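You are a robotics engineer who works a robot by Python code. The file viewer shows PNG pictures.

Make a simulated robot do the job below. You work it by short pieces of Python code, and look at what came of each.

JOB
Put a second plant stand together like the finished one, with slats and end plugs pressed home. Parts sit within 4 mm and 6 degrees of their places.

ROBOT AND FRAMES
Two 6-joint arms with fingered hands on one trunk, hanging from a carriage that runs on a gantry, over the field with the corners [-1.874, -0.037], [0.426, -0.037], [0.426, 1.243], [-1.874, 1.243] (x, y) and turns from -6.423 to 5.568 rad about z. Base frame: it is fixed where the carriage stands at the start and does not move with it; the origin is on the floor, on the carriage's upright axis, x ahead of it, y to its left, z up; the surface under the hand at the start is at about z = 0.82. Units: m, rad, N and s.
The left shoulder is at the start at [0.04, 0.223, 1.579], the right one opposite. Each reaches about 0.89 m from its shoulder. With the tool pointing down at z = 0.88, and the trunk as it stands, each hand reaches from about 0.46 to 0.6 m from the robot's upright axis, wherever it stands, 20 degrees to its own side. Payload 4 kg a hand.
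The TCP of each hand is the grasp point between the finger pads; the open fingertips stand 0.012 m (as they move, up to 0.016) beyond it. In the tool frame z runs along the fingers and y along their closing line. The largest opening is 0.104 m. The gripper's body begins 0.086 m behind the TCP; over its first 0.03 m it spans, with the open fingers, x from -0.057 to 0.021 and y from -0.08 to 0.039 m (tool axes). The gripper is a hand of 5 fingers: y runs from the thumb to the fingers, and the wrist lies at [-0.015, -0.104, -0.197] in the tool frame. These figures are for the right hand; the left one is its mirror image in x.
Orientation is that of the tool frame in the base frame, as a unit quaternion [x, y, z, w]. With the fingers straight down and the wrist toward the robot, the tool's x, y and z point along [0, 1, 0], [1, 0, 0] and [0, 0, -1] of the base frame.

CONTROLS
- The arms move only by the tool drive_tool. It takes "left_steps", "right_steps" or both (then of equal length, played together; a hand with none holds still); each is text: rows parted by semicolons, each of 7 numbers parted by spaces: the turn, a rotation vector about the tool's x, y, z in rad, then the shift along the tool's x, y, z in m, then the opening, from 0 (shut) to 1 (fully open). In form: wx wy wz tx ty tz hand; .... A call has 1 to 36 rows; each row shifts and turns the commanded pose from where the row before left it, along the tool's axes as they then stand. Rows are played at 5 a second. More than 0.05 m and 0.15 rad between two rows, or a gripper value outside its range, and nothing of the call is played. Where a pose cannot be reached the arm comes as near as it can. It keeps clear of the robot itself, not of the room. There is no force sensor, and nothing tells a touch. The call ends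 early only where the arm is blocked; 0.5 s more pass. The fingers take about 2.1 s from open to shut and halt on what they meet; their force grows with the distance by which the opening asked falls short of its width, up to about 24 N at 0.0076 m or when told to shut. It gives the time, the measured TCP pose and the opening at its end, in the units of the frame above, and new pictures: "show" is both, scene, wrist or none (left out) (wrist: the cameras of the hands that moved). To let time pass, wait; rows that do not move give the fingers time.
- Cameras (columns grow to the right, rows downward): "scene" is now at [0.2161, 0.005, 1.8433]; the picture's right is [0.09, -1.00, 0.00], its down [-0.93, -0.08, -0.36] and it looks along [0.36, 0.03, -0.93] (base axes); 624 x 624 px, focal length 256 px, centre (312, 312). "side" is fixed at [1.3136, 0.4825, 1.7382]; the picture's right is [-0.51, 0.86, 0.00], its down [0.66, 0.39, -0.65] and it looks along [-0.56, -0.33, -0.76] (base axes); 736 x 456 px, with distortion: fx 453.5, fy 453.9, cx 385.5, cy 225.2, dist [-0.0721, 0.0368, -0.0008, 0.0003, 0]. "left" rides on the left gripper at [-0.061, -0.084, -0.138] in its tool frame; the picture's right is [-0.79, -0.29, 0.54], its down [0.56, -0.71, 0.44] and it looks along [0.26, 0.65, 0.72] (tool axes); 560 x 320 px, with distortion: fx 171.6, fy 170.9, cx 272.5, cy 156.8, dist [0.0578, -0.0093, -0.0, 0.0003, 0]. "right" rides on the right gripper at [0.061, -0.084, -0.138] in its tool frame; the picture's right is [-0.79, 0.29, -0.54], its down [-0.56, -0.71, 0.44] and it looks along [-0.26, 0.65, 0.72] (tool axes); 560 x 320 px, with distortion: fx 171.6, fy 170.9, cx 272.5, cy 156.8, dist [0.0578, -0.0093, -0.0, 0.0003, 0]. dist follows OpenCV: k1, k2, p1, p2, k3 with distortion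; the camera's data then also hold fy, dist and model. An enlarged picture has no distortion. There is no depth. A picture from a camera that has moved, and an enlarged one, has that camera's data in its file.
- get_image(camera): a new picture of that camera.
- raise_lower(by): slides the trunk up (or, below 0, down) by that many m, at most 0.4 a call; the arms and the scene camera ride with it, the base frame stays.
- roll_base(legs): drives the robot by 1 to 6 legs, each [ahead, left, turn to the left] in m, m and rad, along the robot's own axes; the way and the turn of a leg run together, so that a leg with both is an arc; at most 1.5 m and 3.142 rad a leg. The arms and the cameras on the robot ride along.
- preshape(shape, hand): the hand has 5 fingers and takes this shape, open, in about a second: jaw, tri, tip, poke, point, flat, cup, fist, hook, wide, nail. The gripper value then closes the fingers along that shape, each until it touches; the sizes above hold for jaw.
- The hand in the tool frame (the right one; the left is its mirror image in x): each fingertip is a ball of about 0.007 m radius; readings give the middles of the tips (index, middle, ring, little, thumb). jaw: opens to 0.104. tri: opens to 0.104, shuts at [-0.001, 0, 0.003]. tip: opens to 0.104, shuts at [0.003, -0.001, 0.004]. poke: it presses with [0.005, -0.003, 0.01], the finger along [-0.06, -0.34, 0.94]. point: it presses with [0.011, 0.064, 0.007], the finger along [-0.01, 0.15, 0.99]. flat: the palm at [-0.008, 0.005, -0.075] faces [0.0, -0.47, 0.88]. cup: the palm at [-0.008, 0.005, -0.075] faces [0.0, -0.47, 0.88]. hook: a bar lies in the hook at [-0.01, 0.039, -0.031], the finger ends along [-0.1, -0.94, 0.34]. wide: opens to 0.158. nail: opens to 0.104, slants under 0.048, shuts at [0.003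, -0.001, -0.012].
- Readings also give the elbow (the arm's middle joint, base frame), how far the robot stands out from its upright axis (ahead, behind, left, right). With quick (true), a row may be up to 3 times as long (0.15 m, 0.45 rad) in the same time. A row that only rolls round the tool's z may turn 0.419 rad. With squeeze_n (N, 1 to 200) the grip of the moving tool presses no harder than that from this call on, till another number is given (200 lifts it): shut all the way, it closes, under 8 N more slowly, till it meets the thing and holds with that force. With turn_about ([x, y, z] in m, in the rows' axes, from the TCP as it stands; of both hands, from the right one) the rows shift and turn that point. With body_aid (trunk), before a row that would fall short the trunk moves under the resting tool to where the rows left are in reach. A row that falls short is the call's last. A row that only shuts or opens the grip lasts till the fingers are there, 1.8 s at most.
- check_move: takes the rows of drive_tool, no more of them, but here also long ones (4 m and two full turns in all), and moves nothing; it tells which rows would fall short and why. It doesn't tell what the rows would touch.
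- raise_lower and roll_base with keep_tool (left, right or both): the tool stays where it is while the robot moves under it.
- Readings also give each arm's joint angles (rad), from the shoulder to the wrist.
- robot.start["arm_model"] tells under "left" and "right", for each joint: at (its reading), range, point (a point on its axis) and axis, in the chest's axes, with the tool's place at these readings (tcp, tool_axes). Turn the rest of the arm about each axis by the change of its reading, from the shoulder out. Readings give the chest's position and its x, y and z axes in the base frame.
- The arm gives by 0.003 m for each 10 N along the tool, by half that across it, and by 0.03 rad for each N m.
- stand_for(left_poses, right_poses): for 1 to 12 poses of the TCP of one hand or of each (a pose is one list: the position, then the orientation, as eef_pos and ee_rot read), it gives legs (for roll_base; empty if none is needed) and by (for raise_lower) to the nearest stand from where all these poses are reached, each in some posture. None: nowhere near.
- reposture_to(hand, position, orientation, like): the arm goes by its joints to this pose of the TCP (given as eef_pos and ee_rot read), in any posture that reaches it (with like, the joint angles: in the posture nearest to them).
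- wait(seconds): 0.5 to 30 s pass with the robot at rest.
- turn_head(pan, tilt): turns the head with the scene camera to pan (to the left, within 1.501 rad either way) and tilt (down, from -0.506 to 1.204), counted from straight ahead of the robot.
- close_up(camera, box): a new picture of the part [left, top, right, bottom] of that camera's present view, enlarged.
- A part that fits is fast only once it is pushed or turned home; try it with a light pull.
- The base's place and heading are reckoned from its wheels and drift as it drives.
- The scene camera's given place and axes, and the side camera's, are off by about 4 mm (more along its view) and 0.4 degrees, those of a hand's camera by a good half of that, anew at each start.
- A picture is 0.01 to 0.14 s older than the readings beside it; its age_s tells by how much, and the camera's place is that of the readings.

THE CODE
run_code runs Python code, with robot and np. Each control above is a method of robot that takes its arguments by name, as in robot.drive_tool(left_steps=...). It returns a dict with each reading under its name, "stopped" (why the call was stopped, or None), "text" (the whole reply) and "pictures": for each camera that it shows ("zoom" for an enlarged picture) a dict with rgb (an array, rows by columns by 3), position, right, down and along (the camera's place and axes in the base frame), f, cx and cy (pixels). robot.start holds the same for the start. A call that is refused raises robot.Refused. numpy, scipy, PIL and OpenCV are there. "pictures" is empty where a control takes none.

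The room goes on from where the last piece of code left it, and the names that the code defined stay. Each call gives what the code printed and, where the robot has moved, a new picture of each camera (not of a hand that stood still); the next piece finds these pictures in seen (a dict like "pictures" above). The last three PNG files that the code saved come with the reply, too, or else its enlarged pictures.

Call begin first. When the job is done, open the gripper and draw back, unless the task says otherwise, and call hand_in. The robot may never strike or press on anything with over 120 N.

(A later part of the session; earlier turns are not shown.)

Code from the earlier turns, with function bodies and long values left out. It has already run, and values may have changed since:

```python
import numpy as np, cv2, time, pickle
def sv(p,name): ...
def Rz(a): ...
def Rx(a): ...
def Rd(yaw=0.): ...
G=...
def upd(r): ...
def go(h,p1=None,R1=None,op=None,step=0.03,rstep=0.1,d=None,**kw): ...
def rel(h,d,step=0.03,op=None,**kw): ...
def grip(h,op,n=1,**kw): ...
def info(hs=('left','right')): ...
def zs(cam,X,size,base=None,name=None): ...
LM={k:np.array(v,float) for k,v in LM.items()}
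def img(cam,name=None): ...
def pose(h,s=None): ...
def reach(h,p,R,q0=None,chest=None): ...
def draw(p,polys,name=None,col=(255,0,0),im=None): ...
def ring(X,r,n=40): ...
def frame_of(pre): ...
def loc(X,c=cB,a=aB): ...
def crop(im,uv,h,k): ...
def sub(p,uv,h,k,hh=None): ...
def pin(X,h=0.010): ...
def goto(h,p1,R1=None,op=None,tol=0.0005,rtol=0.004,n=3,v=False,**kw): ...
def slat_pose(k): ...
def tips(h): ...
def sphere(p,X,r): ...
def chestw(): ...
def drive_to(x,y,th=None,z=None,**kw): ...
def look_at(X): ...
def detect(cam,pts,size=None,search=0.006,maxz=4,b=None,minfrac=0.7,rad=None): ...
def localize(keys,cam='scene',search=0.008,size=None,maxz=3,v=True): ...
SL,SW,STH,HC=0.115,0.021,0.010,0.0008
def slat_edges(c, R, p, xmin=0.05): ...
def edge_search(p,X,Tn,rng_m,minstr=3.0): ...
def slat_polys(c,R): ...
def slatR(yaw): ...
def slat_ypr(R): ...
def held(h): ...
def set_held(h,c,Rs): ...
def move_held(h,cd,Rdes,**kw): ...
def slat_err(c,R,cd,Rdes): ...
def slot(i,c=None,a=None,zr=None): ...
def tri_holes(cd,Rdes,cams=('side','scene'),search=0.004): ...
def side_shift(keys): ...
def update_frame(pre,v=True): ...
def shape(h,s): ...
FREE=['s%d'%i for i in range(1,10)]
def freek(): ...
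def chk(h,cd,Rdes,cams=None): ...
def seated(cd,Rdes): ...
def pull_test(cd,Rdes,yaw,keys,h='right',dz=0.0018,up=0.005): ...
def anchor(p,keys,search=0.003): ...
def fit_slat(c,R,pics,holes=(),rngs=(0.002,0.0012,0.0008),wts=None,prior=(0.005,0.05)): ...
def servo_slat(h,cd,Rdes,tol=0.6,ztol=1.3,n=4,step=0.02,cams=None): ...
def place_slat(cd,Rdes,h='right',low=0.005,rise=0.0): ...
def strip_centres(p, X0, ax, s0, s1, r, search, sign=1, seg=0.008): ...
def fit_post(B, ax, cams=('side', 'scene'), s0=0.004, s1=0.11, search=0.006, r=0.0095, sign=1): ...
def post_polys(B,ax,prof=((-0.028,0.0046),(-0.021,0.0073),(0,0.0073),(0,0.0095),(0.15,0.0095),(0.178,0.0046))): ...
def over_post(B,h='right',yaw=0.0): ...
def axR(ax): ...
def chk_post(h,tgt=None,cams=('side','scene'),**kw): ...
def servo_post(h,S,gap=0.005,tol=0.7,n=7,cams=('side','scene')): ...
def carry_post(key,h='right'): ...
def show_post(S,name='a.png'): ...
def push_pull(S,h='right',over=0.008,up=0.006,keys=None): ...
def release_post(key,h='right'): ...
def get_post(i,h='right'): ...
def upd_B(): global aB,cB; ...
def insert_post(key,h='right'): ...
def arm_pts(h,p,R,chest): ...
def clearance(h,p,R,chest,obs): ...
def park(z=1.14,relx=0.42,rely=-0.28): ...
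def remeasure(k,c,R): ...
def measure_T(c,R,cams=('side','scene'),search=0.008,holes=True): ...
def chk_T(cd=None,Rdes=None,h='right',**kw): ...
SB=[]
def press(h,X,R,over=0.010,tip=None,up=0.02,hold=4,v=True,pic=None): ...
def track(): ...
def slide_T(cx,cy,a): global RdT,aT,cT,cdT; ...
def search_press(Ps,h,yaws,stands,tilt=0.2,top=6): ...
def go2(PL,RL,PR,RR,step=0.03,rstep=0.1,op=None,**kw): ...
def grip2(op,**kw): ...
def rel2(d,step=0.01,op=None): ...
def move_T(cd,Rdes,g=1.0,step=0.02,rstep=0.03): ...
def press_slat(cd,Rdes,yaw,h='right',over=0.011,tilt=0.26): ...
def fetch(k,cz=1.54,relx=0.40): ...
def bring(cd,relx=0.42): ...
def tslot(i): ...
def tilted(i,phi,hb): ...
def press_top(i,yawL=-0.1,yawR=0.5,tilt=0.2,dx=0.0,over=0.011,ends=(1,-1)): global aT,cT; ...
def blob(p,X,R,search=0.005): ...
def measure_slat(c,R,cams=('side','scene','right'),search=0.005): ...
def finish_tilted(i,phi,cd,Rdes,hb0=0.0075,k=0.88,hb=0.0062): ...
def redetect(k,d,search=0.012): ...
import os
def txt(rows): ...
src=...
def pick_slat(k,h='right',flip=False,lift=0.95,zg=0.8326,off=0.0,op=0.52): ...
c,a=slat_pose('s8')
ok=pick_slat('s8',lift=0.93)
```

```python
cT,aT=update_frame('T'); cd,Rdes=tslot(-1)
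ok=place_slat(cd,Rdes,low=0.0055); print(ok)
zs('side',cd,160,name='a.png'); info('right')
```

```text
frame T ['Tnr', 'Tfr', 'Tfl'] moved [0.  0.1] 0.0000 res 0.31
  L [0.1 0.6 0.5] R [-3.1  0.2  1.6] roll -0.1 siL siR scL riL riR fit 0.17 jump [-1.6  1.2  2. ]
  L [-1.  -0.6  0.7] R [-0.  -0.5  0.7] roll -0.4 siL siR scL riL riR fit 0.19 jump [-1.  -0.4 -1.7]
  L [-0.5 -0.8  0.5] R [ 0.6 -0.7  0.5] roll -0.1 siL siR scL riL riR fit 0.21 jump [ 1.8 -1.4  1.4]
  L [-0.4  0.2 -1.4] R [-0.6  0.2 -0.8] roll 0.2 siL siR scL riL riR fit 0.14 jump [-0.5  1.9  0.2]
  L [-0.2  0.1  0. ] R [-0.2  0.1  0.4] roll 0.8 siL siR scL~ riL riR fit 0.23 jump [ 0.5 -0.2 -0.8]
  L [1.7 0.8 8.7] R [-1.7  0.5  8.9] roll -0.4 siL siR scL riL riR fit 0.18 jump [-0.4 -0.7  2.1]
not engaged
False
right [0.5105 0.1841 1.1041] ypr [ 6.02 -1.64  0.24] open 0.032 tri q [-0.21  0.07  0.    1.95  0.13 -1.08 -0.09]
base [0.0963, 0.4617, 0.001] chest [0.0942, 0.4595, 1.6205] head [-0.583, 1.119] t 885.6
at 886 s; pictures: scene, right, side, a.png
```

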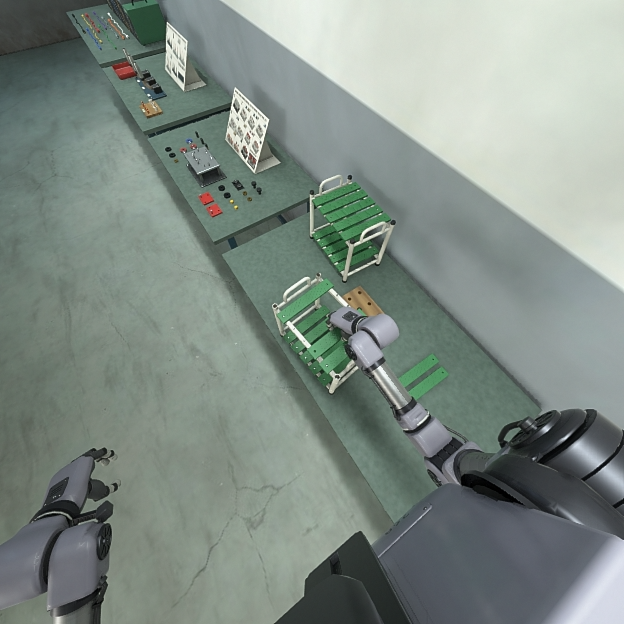

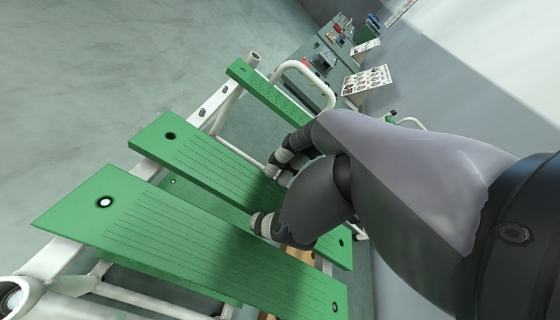

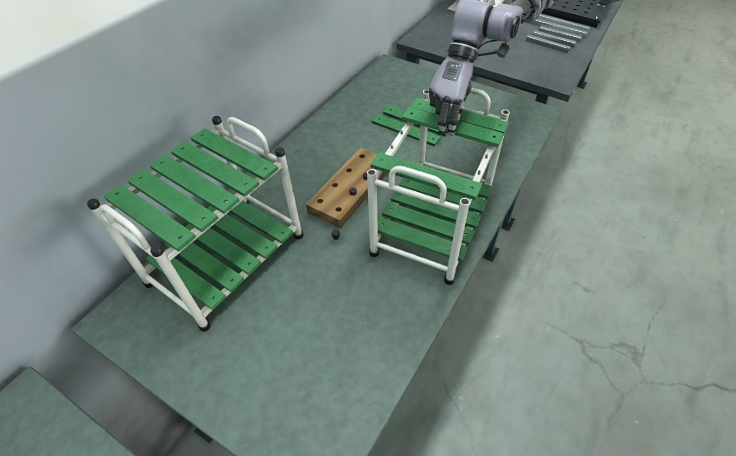

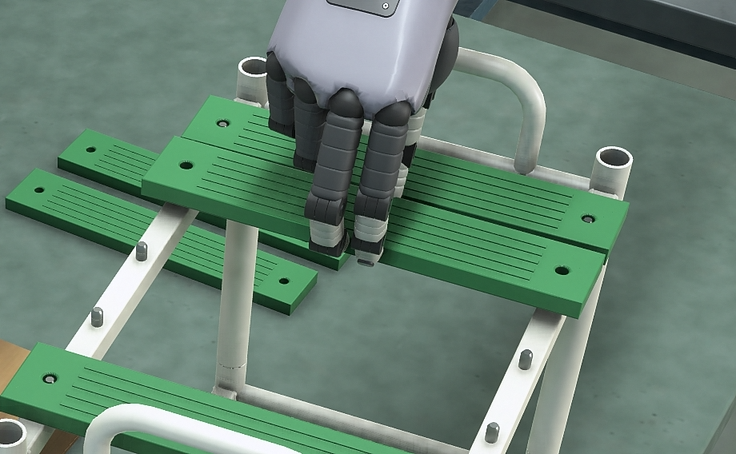

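```python
ok=place_slat(cd,Rdes,low=0.0055); print(ok)
zs('side',cd,160,name='a.png'); info('right')
```

```text
L [ 0.5  0.6 -5.1] R [-1.1  0.4 -4.7] roll -0.2 siL siR scL riL riR fit 0.18 jump [ 0.1 -0.3 -0.4]
  L [-0.2  0.4 -3.1] R [-0.   0.4 -2.1] roll -0.4 siL siR scL riL riR fit 0.20 jump [-0.4  0.9 -1.6]
  L [ 0.8 -0.1 -1.4] R [ 0.8 -0.1 -0.8] roll -0.2 siL siR scL riL riR fit 0.16 jump [ 0.7 -0.7  0.2]
  L [-1.3 -0.7  0.1] R [ 1.3 -0.4 -1.5] roll 0.3 siL siR scL riL riR fit 0.16 jump [-1.8  0.6 -2.5]
  L [-0.7 -1.1  0.1] R [-0.4 -1.  -0.9] roll 0.6 siL siR scL riL riR fit 0.22 jump [-0.4 -0.3  0.7]
  L [-0.4  0.6  0.9] R [-0.3  0.6  1. ] roll 0.8 siL siR scL riL fit 0.26 jump [ 0.2 -1.2  3.3]
  L [0.1 0.2 4.7] R [0.3 0.2 5.2] roll -0.6 siL siR scL~ riL riR fit 0.15 jump [ 0.8  0.6 -1.8]
seated? {'sL': array([-0.1, -0. ]), 'sR': array([-0. ,  0.2])}
True
right [0.5116 0.1841 1.1419] ypr [ 6.5  -1.56  0.32] open 0.0454 tri q [-0.2   0.09  0.    2.06  0.14 -1.19 -0.07]
base [0.0964, 0.4617, 0.001] chest [0.0943, 0.4605, 1.6215] head [-0.583, 1.119] t 892.9
at 893 s; pictures: scene, right, side, a.png
```

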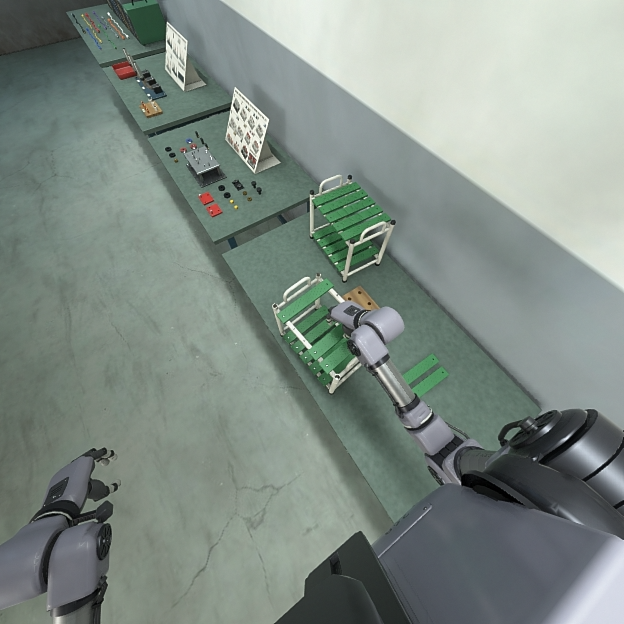

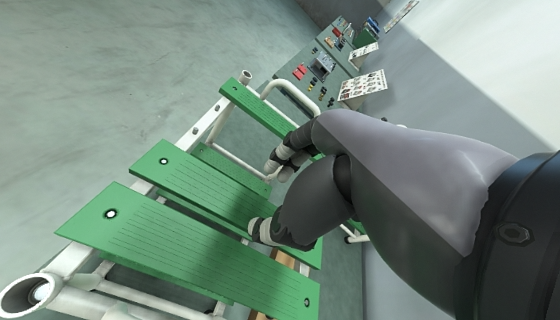

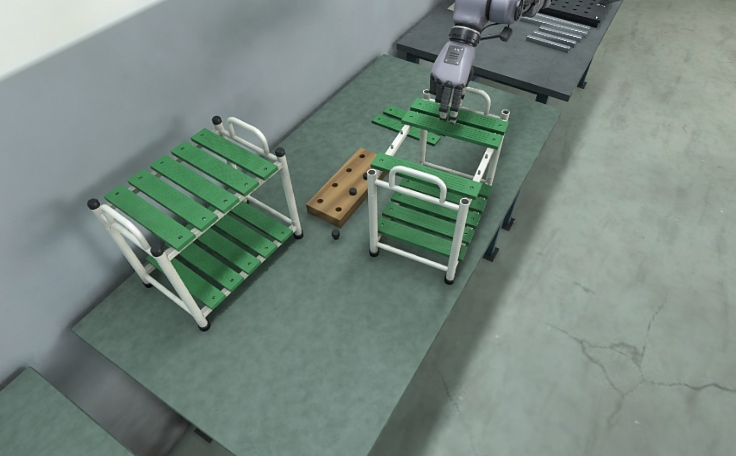

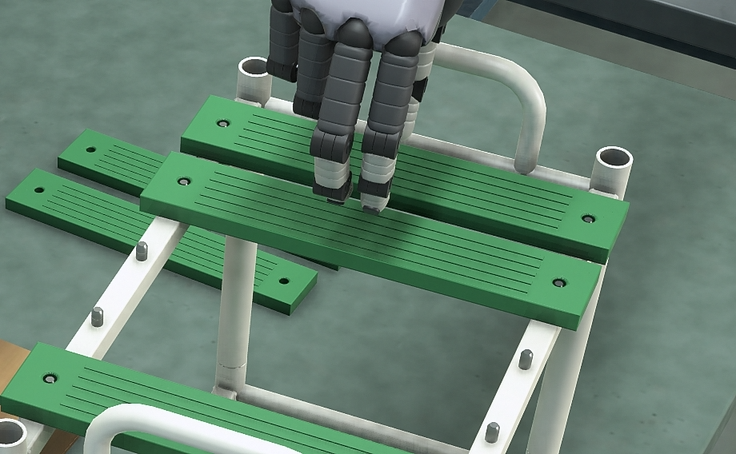

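```python
press_top(-1,yawL=0,yawR=0.1,tilt=0.2); info('right')
```

```text
press dev [ 3.   0.3 -0.6] F~35 tip [0.0046, -0.0035, 0.0016] []
  press dev [ 3.7  0.2 -0.9] F~34 tip [0.0049, -0.003, 0.0024] []
frame T ['Tnr', 'Tnl', 'Tfr', 'Tfl'] moved [ 0.  -0.2] -0.0000 res 0.24
seated? {'sL': array([-0.2, -0.1]), 'sR': array([-0.1,  0. ])}
pressed 2
right [0.4805 0.1719 1.2017] ypr [-0.39 -0.16  0.  ] open 0.0 poke q [-0.2   0.48  0.    2.16  0.32 -1.27  0.28]
base [0.0615, 0.5304, 0.0] chest [0.0605, 0.5319, 1.62] head [-0.583, 1.119] t 913.8
at 914 s; pictures: scene, right, left, side, a.png
```

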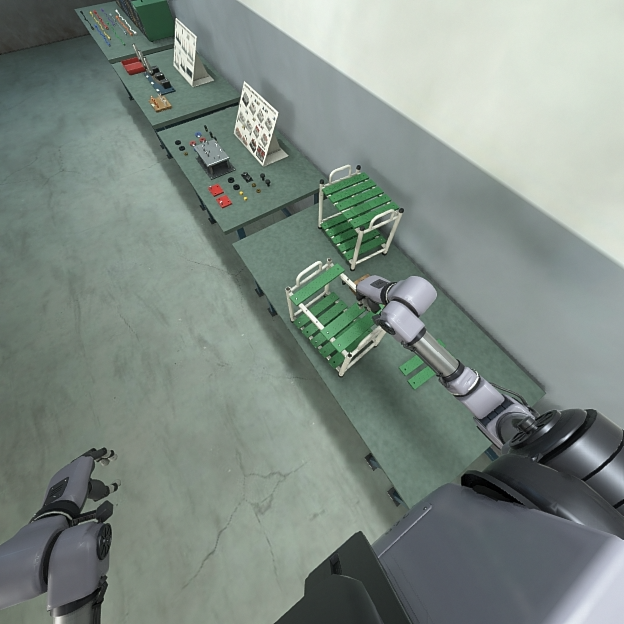

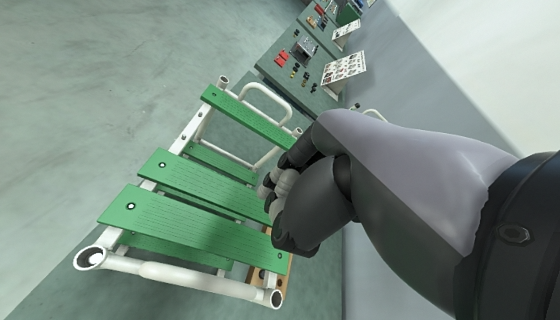

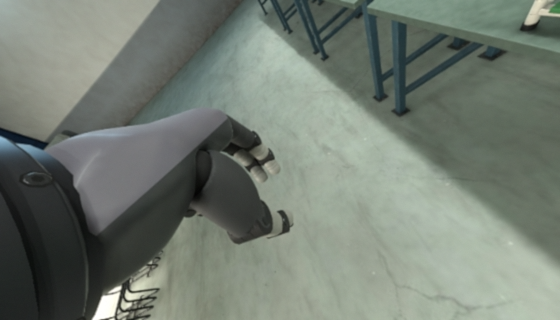

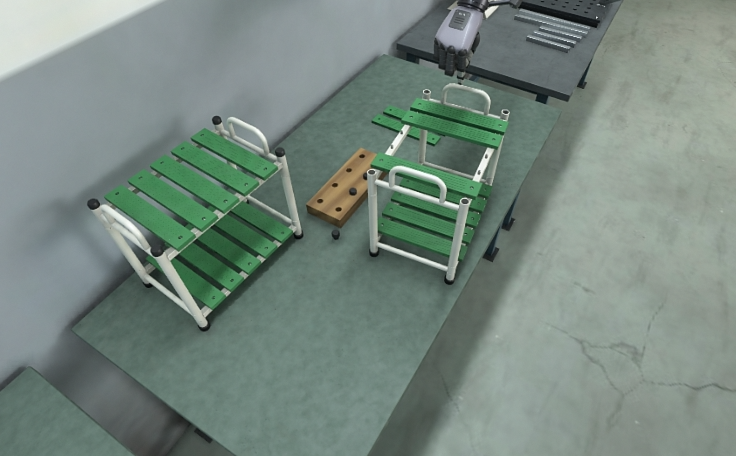

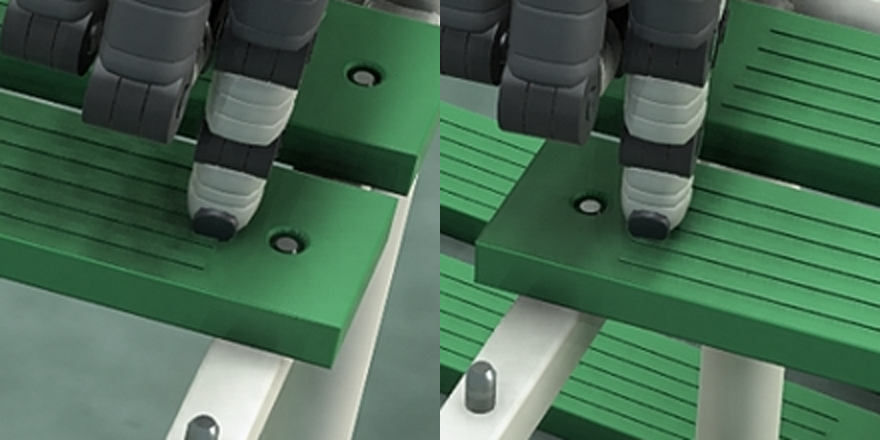

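```python
def fetch(k,cz=1.54,relx=0.40,**kw):
    ch,_=chestw()
    if ch[2]<1.61: drive_to(ch[0],ch[1],None,z=1.62)
    park(1.20)
    c,a=slat_pose(k)
    drive_to(c[0]-relx,c[1]+0.28,0); drive_to(c[0]-relx,c[1]+0.28,0,z=cz); look_at(c+[0.1,0.1,0])
    localize(freek()+SB,maxz=2)
    ok=pick_slat(k,lift=0.93,**kw); print('picked',ok)
    if ok:
        FREE.remove(k); p,R=pose('right'); go('right',[p[0],p[1],1.115],Rd(0),step=0.025); upd(robot.raise_lower(by=1.62-chestw()[0][2]))
        print('open',G.s['right_opening'],pose('right')[0])
    return ok
if fetch('s7',off=-0.003):
    cd,Rdes=tslot(0); bring(cd); print(cd,held('right')[0])
info('right')
```

```text
localize: only ['s6L']
grip 0.0364 [-0.0001 -0.0008  0.0021] [0.8286 0.8294 0.8292]
lifted [-1.6  0.9 -0.1] [-0.7  0.1  0.3] siR scL scR riL riR fit 0.25 open 0.0318
picked True
open 0.0317 [ 0.1987 -0.0578  1.1933]
localize ['Tnl', 'Tfl', 'Tfr'] shift mm [-0.1  0. ] rot -0.0000 res max 0.37 off [-0.0006  0.0009  0.0003]
[0.566  0.1888 1.0945] [0.5415 0.1872 1.1912]
right [0.5431 0.1855 1.1926] ypr [-0.14  0.    0.49] open 0.0317 tri q [-0.21  0.07  0.    2.24  0.06 -1.39  0.05]
base [0.1473, 0.4659, -0.001] chest [0.1489, 0.4679, 1.6202] head [-0.588, 1.117] t 939.0
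at 939 s; pictures: scene, right, left, side, 2212_zoom.png, 2219_zoom.png, 2220_zoom.png
```

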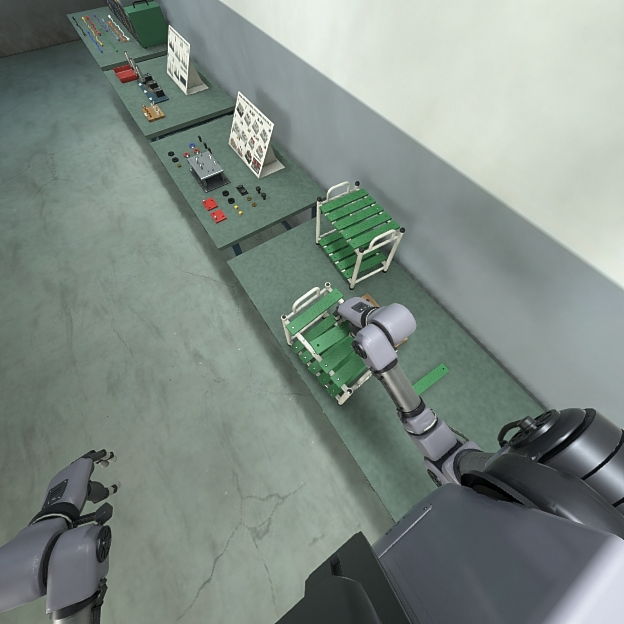

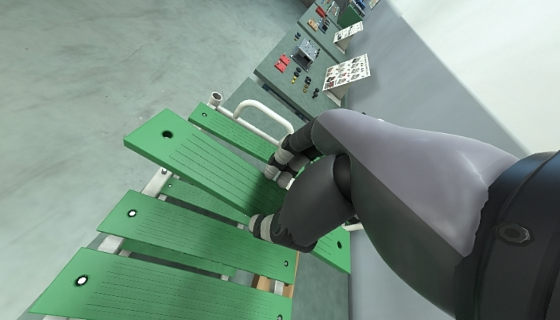

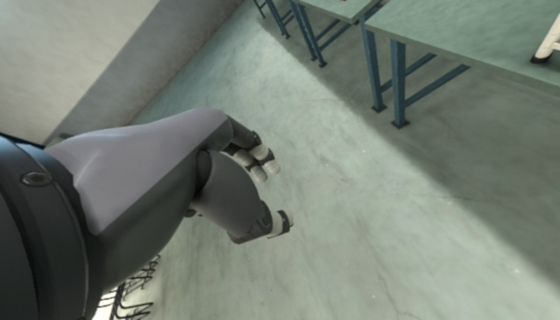

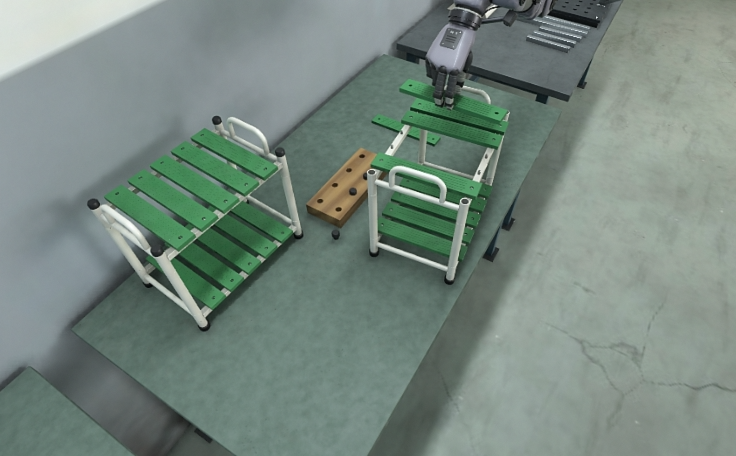

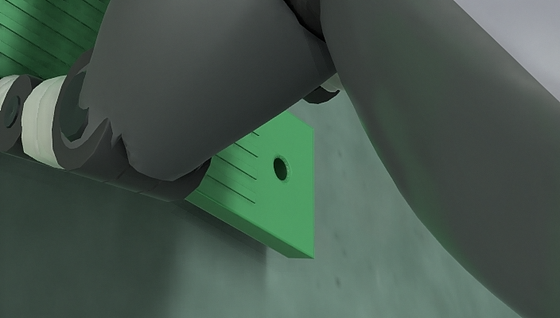

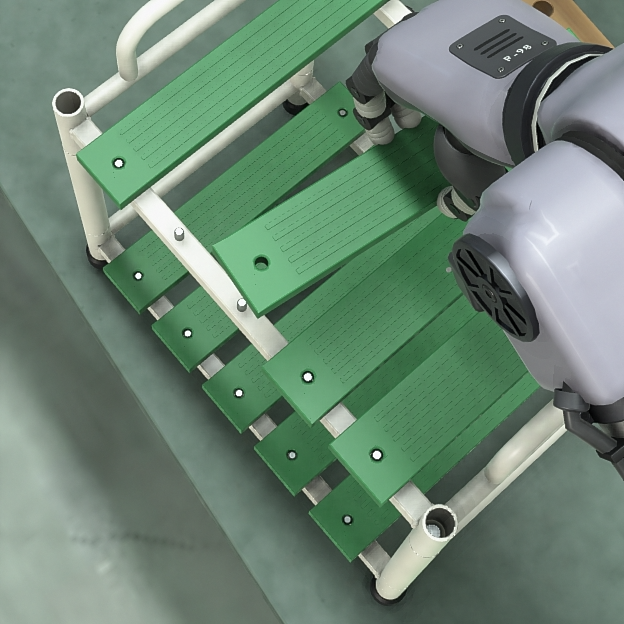

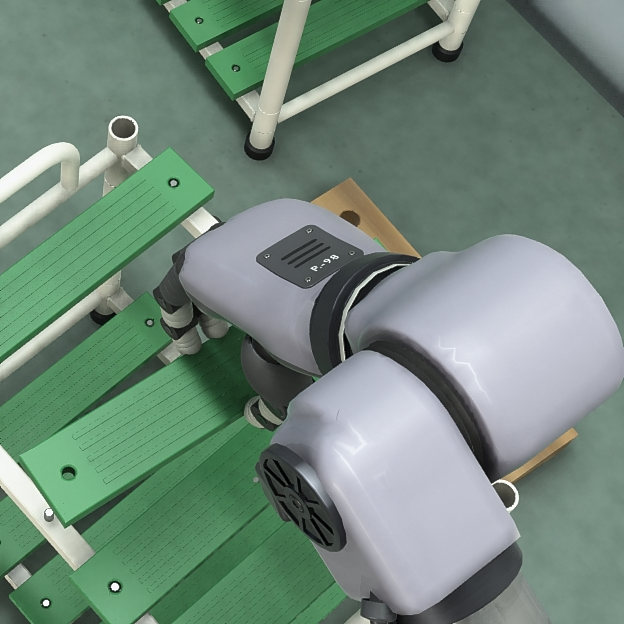

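```python
cT,aT=update_frame('T'); cd,Rdes=tslot(0)
ok=place_slat(cd,Rdes,low=0.0055); print(ok)
if not ok and G.s['right_opening']<0.04:
    ok=place_slat(cd,Rdes,low=0.0055); print(ok)
zs('side',cd,160,name='b.png')
if ok: press_top(0,yawL=0,yawR=0.1,tilt=0.2)
info('right')
```

```text
frame T ['Tfr', 'Tfl'] moved [-0.2 -0. ] 0.0001 res 0.05
  L [0.2 0.  0.7] R [-2.7 -0.3  0.1] roll 0.5 siL siR scL~ riL riR fit 0.20 jump [-2.6 -0.8 -0.2]
  L [-3.5 -1.9  1.3] R [ 3.3 -1.   0.5] roll -0.4 siL siR scL riL riR fit 0.15 jump [ 0.6 -1.1  0.2]
  L [-0.7 -0.2  0.6] R [-0.9 -0.2 -0.8] roll 1.1 siL siR scL~ riL riR fit 0.23 jump [ 0.8 -0.6  0.7]
  L [ 0.4 -0.1 -0.1] R [-0.1 -0.2  0.5] roll -0.3 siL siR scL~ riL riR fit 0.17 jump [0.2 0.2 0. ]
  L [4.  0.8 8.9] R [-3.9  0.   9. ] roll -0.6 siL siR scL riL riR fit 0.14 jump [-0.9  0.6 -0.3]
not engaged
False
  L [ 3.9  0.9 -4.2] R [-3.1  0.3 -4. ] roll -0.4 siL siR scL riL riR fit 0.14 jump [ 0.1  0.1 -0.4]
  L [-2.9  0.3 -4.3] R [ 2.   0.9 -3.3] roll -0.3 siL siR scL riL riR fit 0.11 jump [ 1.6  0.8 -0.6]
  L [-1.1  0.2 -0.7] R [ 0.8  0.4 -1.2] roll 0.2 siL siR scL riL riR fit 0.17 jump [-0.9  1.3 -0.6]
  L [-0.1 -0.1 -0.6] R [ 0.1 -0.1 -1.2] roll 0.3 siL siR scL~ riL riR fit 0.17 jump [ 0.  -0.2  0.3]
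  L [-0.3  0.2  6. ] R [0.6 0.3 6.2] roll 0.1 siL siR scL riL riR fit 0.12 jump [ 0.3 -0.7  1.4]
seated? {'sL': array([0.1, 0. ]), 'sR': array([0.2, 0.3])}
True
  press dev [ 3.3  0.5 -0.9] F~34 tip [0.005, -0.0044, 0.0006] []
  press dev [ 3.4 -0.5 -0.7] F~34 tip [0.0052, -0.003, 0.002] []
frame T ['Tnr', 'Tnl', 'Tfr', 'Tfl'] moved [ 0.1 -0. ] -0.0006 res 0.24
seated? {'sL': array([-0.3, -0.2]), 'sR': array([-0.1,  0. ])}
pressed 2
right [0.5339 0.176  1.2016] ypr [-0.14 -0.16 -0.16] open 0.0 poke q [-0.21  0.48  0.    2.16  0.32 -1.26  0.28]
base [0.1139, 0.5364, -0.001] chest [0.1145, 0.5354, 1.6203] head [-0.588, 1.117] t 971.5
at 971 s; pictures: scene, right, left, side, b.png, a.png
```

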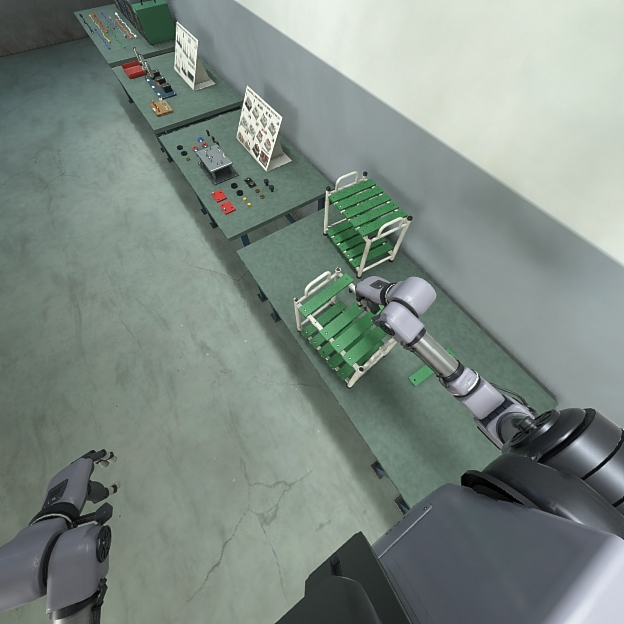

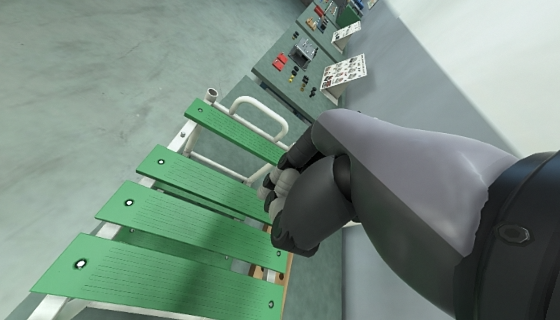

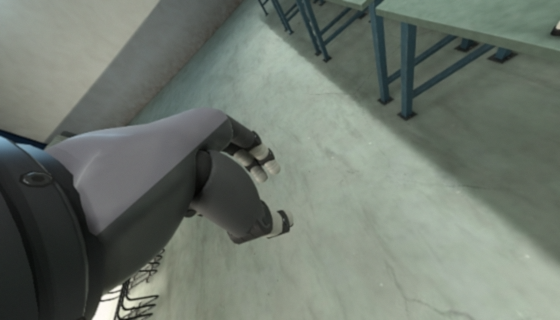

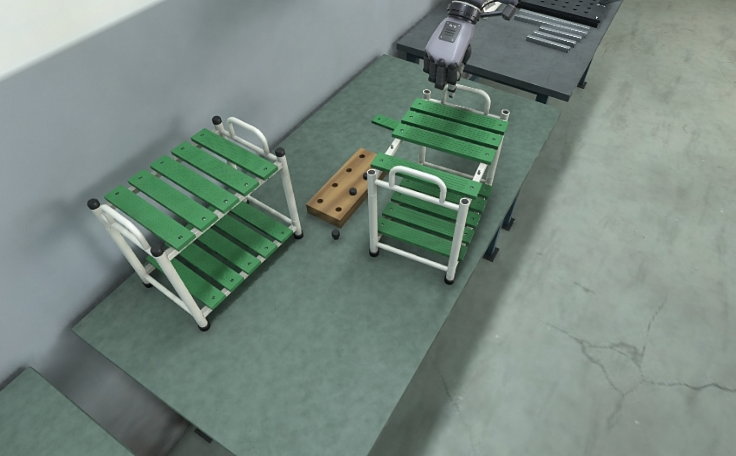

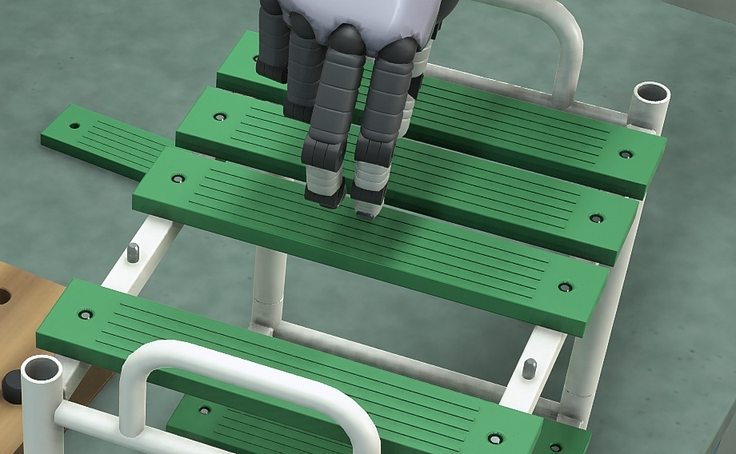

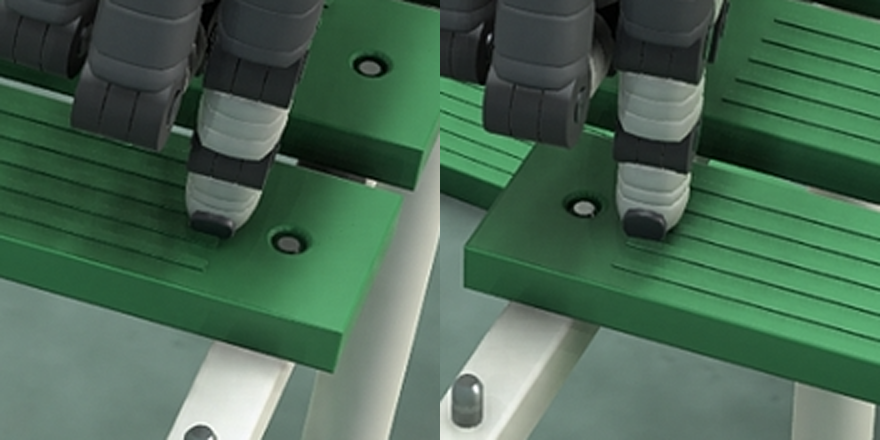

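```python
print(redetect('s6',np.zeros(3),search=0.006))
if fetch('s6'):
    cd,Rdes=tslot(1); bring(cd); print(cd,held('right')[0])
info('right')
```

```text
s6 {'s6L': array([0.2649, 0.0357, 0.83  ]), 's6R': array([ 0.2637, -0.1637,  0.83  ])}
True
localize ['sB0R', 's6L'] shift mm [ 0.2 -0.6] rot 0.0019 res max 0.14 off [-0.0002 -0.0004  0.0022]
grip 0.0358 [-0.0035  0.0003  0.0027] [0.828  0.8304 0.8293]
lifted [-4.9  1.2  1.6] [-1.1 -0.3 -0.5] scR riR fit 0.31 open 0.0313
picked True
open 0.0313 [ 0.2627 -0.0645  1.1924]
localize ['Tnl', 'Tfl', 'sB1L', 'Tnr', 'Tfr'] shift mm [-0.2  0.1] rot -0.0022 res max 0.39 off [-0.0009  0.001  -0.    ]
[0.6215 0.1951 1.0945] [0.5935 0.1959 1.1925]
right [0.5948 0.195  1.1927] ypr [-0.16 -0.08  0.08] open 0.0308 tri q [-0.2   0.04  0.    2.25  0.03 -1.4   0.03]
base [0.2022, 0.4723, -0.003] chest [0.2015, 0.4726, 1.6178] head [-0.581, 1.112] t 997.6
at 998 s; pictures: scene, right, left, side, 2365_zoom.png, 2372_zoom.png, 2373_zoom.png
```

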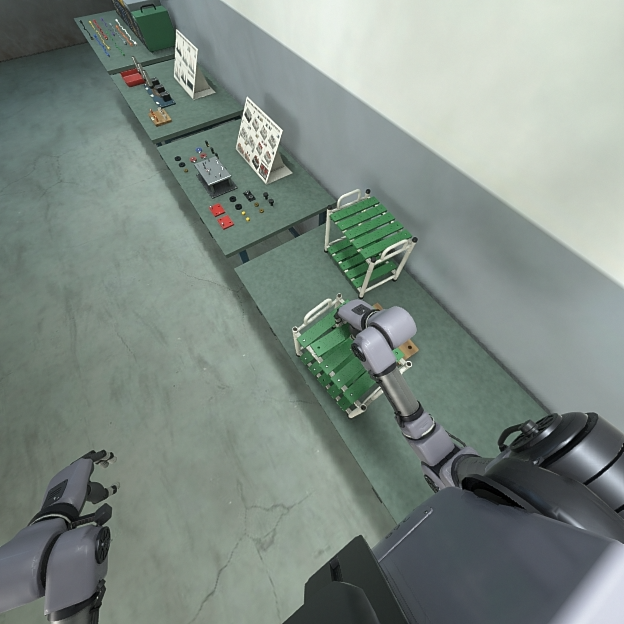

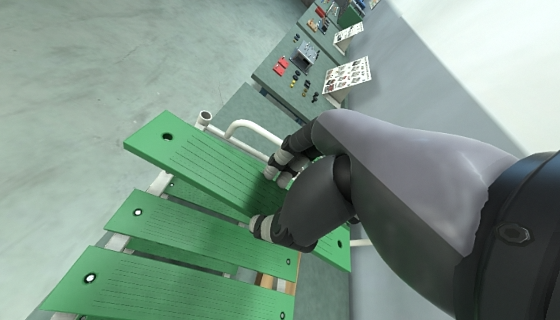

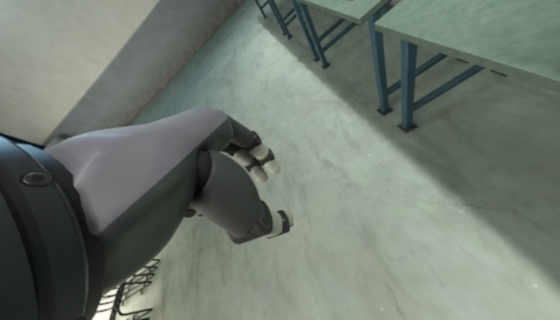

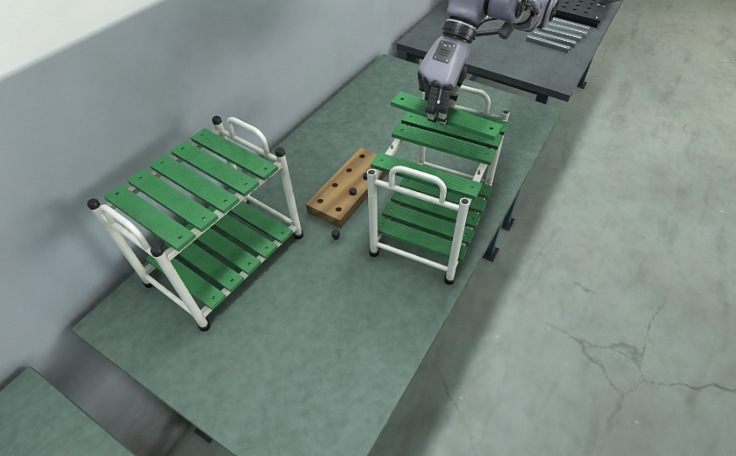

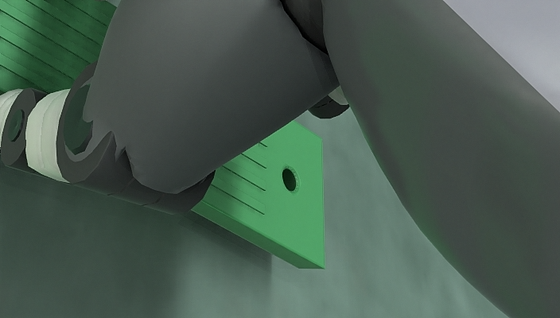

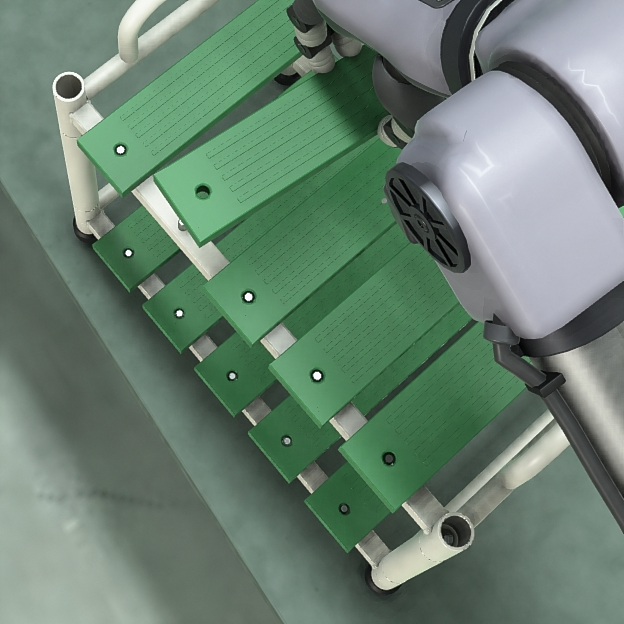

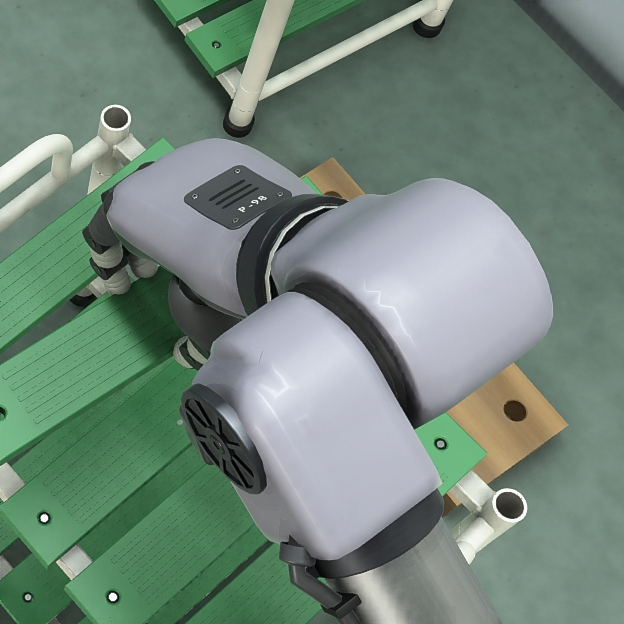

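```python
cT,aT=update_frame('T'); cd,Rdes=tslot(1)
ok=place_slat(cd,Rdes,low=0.007,rise=0.0015); print(ok)
if not ok and G.s['right_opening']<0.04:
    ok=place_slat(cd,Rdes,low=0.007,rise=0.0015); print(ok)
zs('side',cd,160,name='b.png')
info('right')
```

```text
frame T ['Tnl', 'Tfr', 'Tfl'] moved [-0.1 -0. ] -0.0001 res 0.33
  L [-3.1 -0.4 -1.5] R [-1.3 -0.2 -2.4] roll -0.3 siL siR scL riL riR fit 0.15 jump [-1.9 -1.3 -1.2]
  L [-1.6  0.  -0.6] R [ 0.1  0.2 -1.3] roll 0.0 siL siR scL riL riR fit 0.13 jump [ 0.1 -1.   0.3]
  L [-1.1  0.3 -0.6] R [-1.1  0.3 -0.1] roll 0.5 siL siR scL riL riR fit 0.13 jump [-0.9  0.4 -0.7]
  L [ 0.  -0.7 -0.6] R [-0.1 -0.7 -0.7] roll 0.2 siL siR scL riL riR fit 0.12 jump [1.4 1.4 1.5]
  L [0.  0.4 8. ] R [-0.3  0.3  6.9] roll -0.0 siL siR scL riL riR fit 0.09 jump [-0.8 -0.4 -0.9]
seated? {'sL': array([ 0.3, -0.2]), 'sR': array([-0.1, -0. ])}
True
right [0.6244 0.1934 1.1454] ypr [ 6.48 -0.9   0.19] open 0.0471 tri q [-0.17  0.1   0.    2.06  0.15 -1.23 -0.06]
base [0.2022, 0.4723, -0.003] chest [0.2015, 0.4726, 1.6178] head [-0.581, 1.112] t 1005.1
at 1005 s; pictures: scene, right, side, b.png
```

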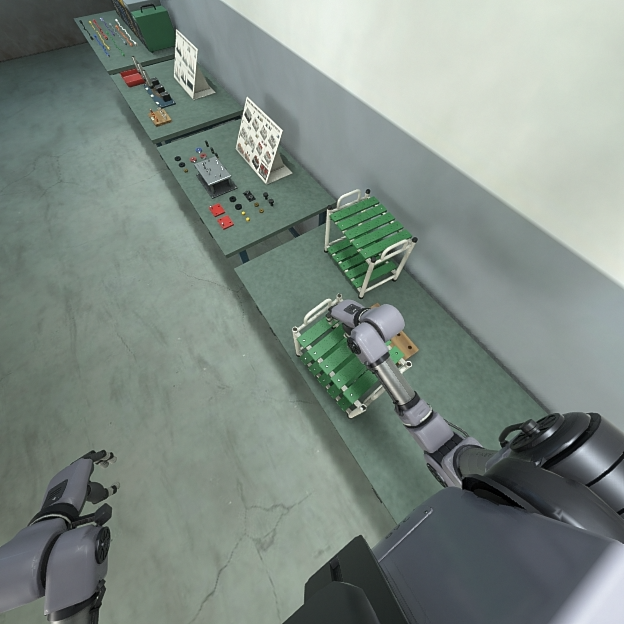

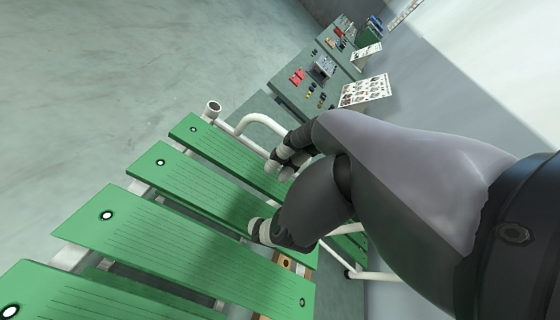

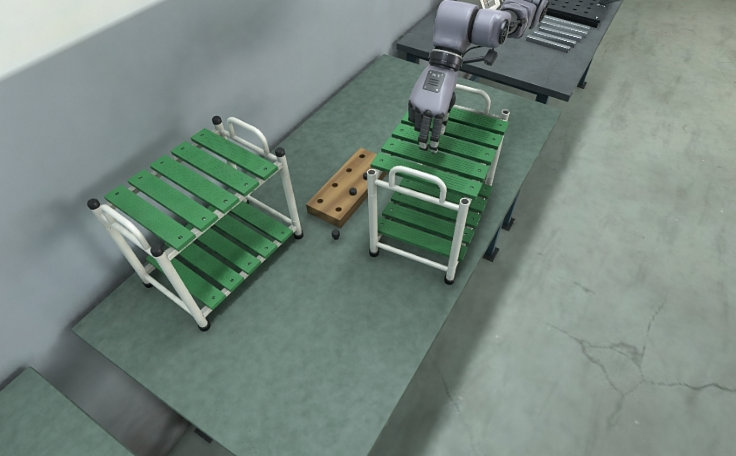

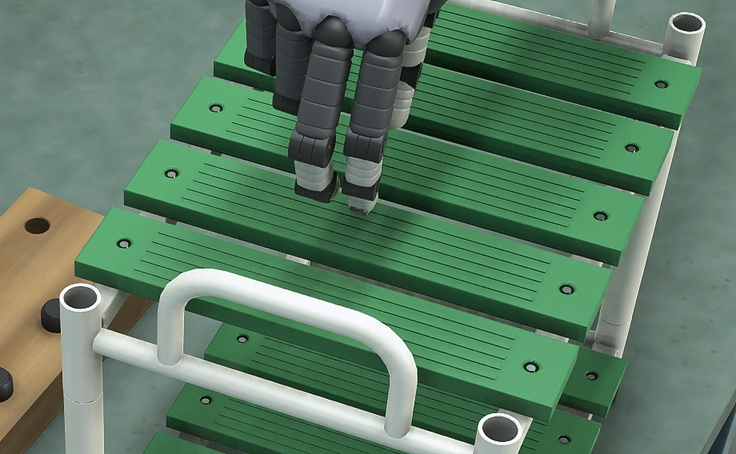

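```python
press_top(1,yawL=0,yawR=0.1,tilt=0.2)
info('right')
zs('side',[0.66,-0.02,0.85],123,name='b.png')
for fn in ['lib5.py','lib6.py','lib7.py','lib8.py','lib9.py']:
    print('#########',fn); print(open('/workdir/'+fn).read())
```

```text
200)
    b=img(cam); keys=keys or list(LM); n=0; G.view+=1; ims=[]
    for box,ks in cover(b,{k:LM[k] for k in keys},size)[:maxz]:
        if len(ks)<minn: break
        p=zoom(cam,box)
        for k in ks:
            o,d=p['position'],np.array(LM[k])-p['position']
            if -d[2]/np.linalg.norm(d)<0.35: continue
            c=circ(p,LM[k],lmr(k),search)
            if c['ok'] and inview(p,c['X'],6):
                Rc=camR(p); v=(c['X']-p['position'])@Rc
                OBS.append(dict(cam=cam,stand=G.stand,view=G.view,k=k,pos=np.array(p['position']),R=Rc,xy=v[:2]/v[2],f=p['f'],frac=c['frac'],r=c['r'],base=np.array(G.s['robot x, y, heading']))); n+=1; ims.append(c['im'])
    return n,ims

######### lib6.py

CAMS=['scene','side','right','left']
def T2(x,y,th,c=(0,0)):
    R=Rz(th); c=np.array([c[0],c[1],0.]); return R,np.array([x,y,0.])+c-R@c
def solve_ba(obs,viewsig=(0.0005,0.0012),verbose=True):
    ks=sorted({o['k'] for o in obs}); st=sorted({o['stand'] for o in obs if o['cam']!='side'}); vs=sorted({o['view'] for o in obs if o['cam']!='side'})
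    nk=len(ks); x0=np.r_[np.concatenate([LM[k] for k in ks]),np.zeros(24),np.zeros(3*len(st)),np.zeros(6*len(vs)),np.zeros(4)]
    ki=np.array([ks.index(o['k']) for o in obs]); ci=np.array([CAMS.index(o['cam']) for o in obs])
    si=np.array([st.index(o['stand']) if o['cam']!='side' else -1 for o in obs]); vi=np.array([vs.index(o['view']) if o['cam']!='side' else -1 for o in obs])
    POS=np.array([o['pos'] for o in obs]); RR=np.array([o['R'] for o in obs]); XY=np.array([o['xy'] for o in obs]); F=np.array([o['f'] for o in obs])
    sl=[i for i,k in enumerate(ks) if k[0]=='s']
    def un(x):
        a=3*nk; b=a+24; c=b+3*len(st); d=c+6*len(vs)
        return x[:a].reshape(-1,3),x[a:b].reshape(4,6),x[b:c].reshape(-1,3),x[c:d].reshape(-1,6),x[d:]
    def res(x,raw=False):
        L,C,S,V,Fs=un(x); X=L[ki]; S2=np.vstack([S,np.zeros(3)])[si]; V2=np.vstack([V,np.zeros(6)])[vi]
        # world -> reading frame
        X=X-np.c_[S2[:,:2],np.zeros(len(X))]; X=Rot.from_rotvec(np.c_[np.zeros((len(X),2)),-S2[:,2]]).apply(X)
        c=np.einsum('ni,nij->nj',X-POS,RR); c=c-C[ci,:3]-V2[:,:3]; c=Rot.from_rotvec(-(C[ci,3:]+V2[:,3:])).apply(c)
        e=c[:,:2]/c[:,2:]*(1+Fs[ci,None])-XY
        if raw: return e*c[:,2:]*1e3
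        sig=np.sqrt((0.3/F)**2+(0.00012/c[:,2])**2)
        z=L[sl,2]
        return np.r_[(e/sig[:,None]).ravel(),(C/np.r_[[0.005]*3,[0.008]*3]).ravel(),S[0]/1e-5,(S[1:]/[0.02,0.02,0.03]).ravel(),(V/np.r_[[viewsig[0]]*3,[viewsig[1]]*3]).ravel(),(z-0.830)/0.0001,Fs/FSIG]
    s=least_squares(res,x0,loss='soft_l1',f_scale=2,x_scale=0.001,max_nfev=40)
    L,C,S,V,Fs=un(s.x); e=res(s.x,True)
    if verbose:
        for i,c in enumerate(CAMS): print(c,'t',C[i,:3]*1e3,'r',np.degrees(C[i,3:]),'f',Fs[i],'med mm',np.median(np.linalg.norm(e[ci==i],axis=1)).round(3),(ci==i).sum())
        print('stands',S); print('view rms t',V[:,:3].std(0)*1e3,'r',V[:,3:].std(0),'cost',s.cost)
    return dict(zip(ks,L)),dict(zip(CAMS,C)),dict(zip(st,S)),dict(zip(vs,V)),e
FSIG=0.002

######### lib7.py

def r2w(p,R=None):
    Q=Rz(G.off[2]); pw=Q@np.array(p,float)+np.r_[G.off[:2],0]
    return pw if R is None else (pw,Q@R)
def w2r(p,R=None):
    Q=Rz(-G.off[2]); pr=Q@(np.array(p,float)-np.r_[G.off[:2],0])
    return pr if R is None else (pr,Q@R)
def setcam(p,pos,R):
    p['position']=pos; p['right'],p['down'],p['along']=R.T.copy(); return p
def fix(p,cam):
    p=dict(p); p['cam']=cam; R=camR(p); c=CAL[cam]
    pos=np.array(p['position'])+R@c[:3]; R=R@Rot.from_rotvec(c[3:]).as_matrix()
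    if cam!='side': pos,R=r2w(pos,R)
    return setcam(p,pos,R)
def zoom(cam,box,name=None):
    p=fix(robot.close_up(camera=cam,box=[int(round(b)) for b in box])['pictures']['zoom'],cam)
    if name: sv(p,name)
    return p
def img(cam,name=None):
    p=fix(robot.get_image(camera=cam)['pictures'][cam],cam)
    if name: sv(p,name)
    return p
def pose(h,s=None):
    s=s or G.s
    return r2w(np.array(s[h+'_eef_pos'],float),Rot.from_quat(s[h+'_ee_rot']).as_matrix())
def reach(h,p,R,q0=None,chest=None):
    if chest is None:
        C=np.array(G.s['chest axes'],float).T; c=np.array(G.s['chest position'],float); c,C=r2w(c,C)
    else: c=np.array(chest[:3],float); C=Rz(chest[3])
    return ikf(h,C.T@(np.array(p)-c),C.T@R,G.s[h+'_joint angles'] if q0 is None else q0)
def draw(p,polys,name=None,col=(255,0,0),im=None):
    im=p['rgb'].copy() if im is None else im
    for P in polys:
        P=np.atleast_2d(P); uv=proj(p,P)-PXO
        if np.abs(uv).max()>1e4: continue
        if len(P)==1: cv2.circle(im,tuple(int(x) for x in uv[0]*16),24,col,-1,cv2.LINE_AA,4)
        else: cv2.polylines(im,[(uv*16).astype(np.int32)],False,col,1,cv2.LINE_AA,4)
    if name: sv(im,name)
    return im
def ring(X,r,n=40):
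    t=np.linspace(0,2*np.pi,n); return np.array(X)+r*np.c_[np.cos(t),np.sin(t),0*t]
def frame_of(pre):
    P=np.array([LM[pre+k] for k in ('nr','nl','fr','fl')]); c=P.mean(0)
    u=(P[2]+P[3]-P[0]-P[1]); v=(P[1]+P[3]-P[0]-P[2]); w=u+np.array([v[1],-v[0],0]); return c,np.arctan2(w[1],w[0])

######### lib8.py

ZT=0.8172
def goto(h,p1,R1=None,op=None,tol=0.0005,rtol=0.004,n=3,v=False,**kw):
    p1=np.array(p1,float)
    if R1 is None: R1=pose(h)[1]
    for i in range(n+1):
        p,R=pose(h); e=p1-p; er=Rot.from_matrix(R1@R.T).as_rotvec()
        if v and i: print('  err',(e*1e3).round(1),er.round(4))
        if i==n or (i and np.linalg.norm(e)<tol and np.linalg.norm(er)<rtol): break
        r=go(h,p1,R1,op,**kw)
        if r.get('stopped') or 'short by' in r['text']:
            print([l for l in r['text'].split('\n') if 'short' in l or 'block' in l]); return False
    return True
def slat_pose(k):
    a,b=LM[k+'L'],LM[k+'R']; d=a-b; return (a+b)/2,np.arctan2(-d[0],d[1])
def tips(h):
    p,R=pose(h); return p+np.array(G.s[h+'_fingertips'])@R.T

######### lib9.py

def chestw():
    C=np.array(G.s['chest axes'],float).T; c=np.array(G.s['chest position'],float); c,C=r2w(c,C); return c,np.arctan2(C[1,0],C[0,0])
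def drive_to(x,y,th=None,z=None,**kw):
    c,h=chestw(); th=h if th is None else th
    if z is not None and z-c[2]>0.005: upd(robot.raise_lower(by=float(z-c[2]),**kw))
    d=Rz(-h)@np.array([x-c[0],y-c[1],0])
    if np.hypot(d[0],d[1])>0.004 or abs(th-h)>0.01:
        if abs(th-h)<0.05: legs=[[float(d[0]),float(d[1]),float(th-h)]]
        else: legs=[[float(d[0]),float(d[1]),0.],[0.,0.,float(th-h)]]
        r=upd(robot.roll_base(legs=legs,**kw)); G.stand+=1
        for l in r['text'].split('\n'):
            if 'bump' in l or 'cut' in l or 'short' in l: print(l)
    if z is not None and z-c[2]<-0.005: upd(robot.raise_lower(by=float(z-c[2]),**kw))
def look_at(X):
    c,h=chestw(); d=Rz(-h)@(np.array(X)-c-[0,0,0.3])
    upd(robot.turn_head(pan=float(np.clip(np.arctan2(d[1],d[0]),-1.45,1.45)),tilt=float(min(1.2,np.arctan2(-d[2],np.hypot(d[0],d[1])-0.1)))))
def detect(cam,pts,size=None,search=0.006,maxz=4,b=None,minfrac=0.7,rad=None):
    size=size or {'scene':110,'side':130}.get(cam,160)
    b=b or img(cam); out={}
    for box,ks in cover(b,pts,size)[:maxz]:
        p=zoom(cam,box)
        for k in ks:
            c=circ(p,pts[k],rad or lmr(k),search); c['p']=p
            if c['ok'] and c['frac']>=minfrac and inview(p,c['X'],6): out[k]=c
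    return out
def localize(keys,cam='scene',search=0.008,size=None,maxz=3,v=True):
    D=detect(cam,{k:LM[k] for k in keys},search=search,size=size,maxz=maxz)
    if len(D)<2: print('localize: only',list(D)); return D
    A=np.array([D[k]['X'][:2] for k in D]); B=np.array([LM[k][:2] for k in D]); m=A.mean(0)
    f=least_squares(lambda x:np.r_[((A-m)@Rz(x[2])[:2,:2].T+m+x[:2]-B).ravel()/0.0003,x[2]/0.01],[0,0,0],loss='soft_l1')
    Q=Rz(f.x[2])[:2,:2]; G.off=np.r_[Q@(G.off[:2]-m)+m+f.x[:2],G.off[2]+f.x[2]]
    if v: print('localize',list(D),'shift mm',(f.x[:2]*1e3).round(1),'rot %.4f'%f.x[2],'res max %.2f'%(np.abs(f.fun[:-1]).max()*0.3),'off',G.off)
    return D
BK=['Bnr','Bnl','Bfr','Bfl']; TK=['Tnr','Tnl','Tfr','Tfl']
at 1026 s; pictures: scene, right, left, side, a.png, b.png
```

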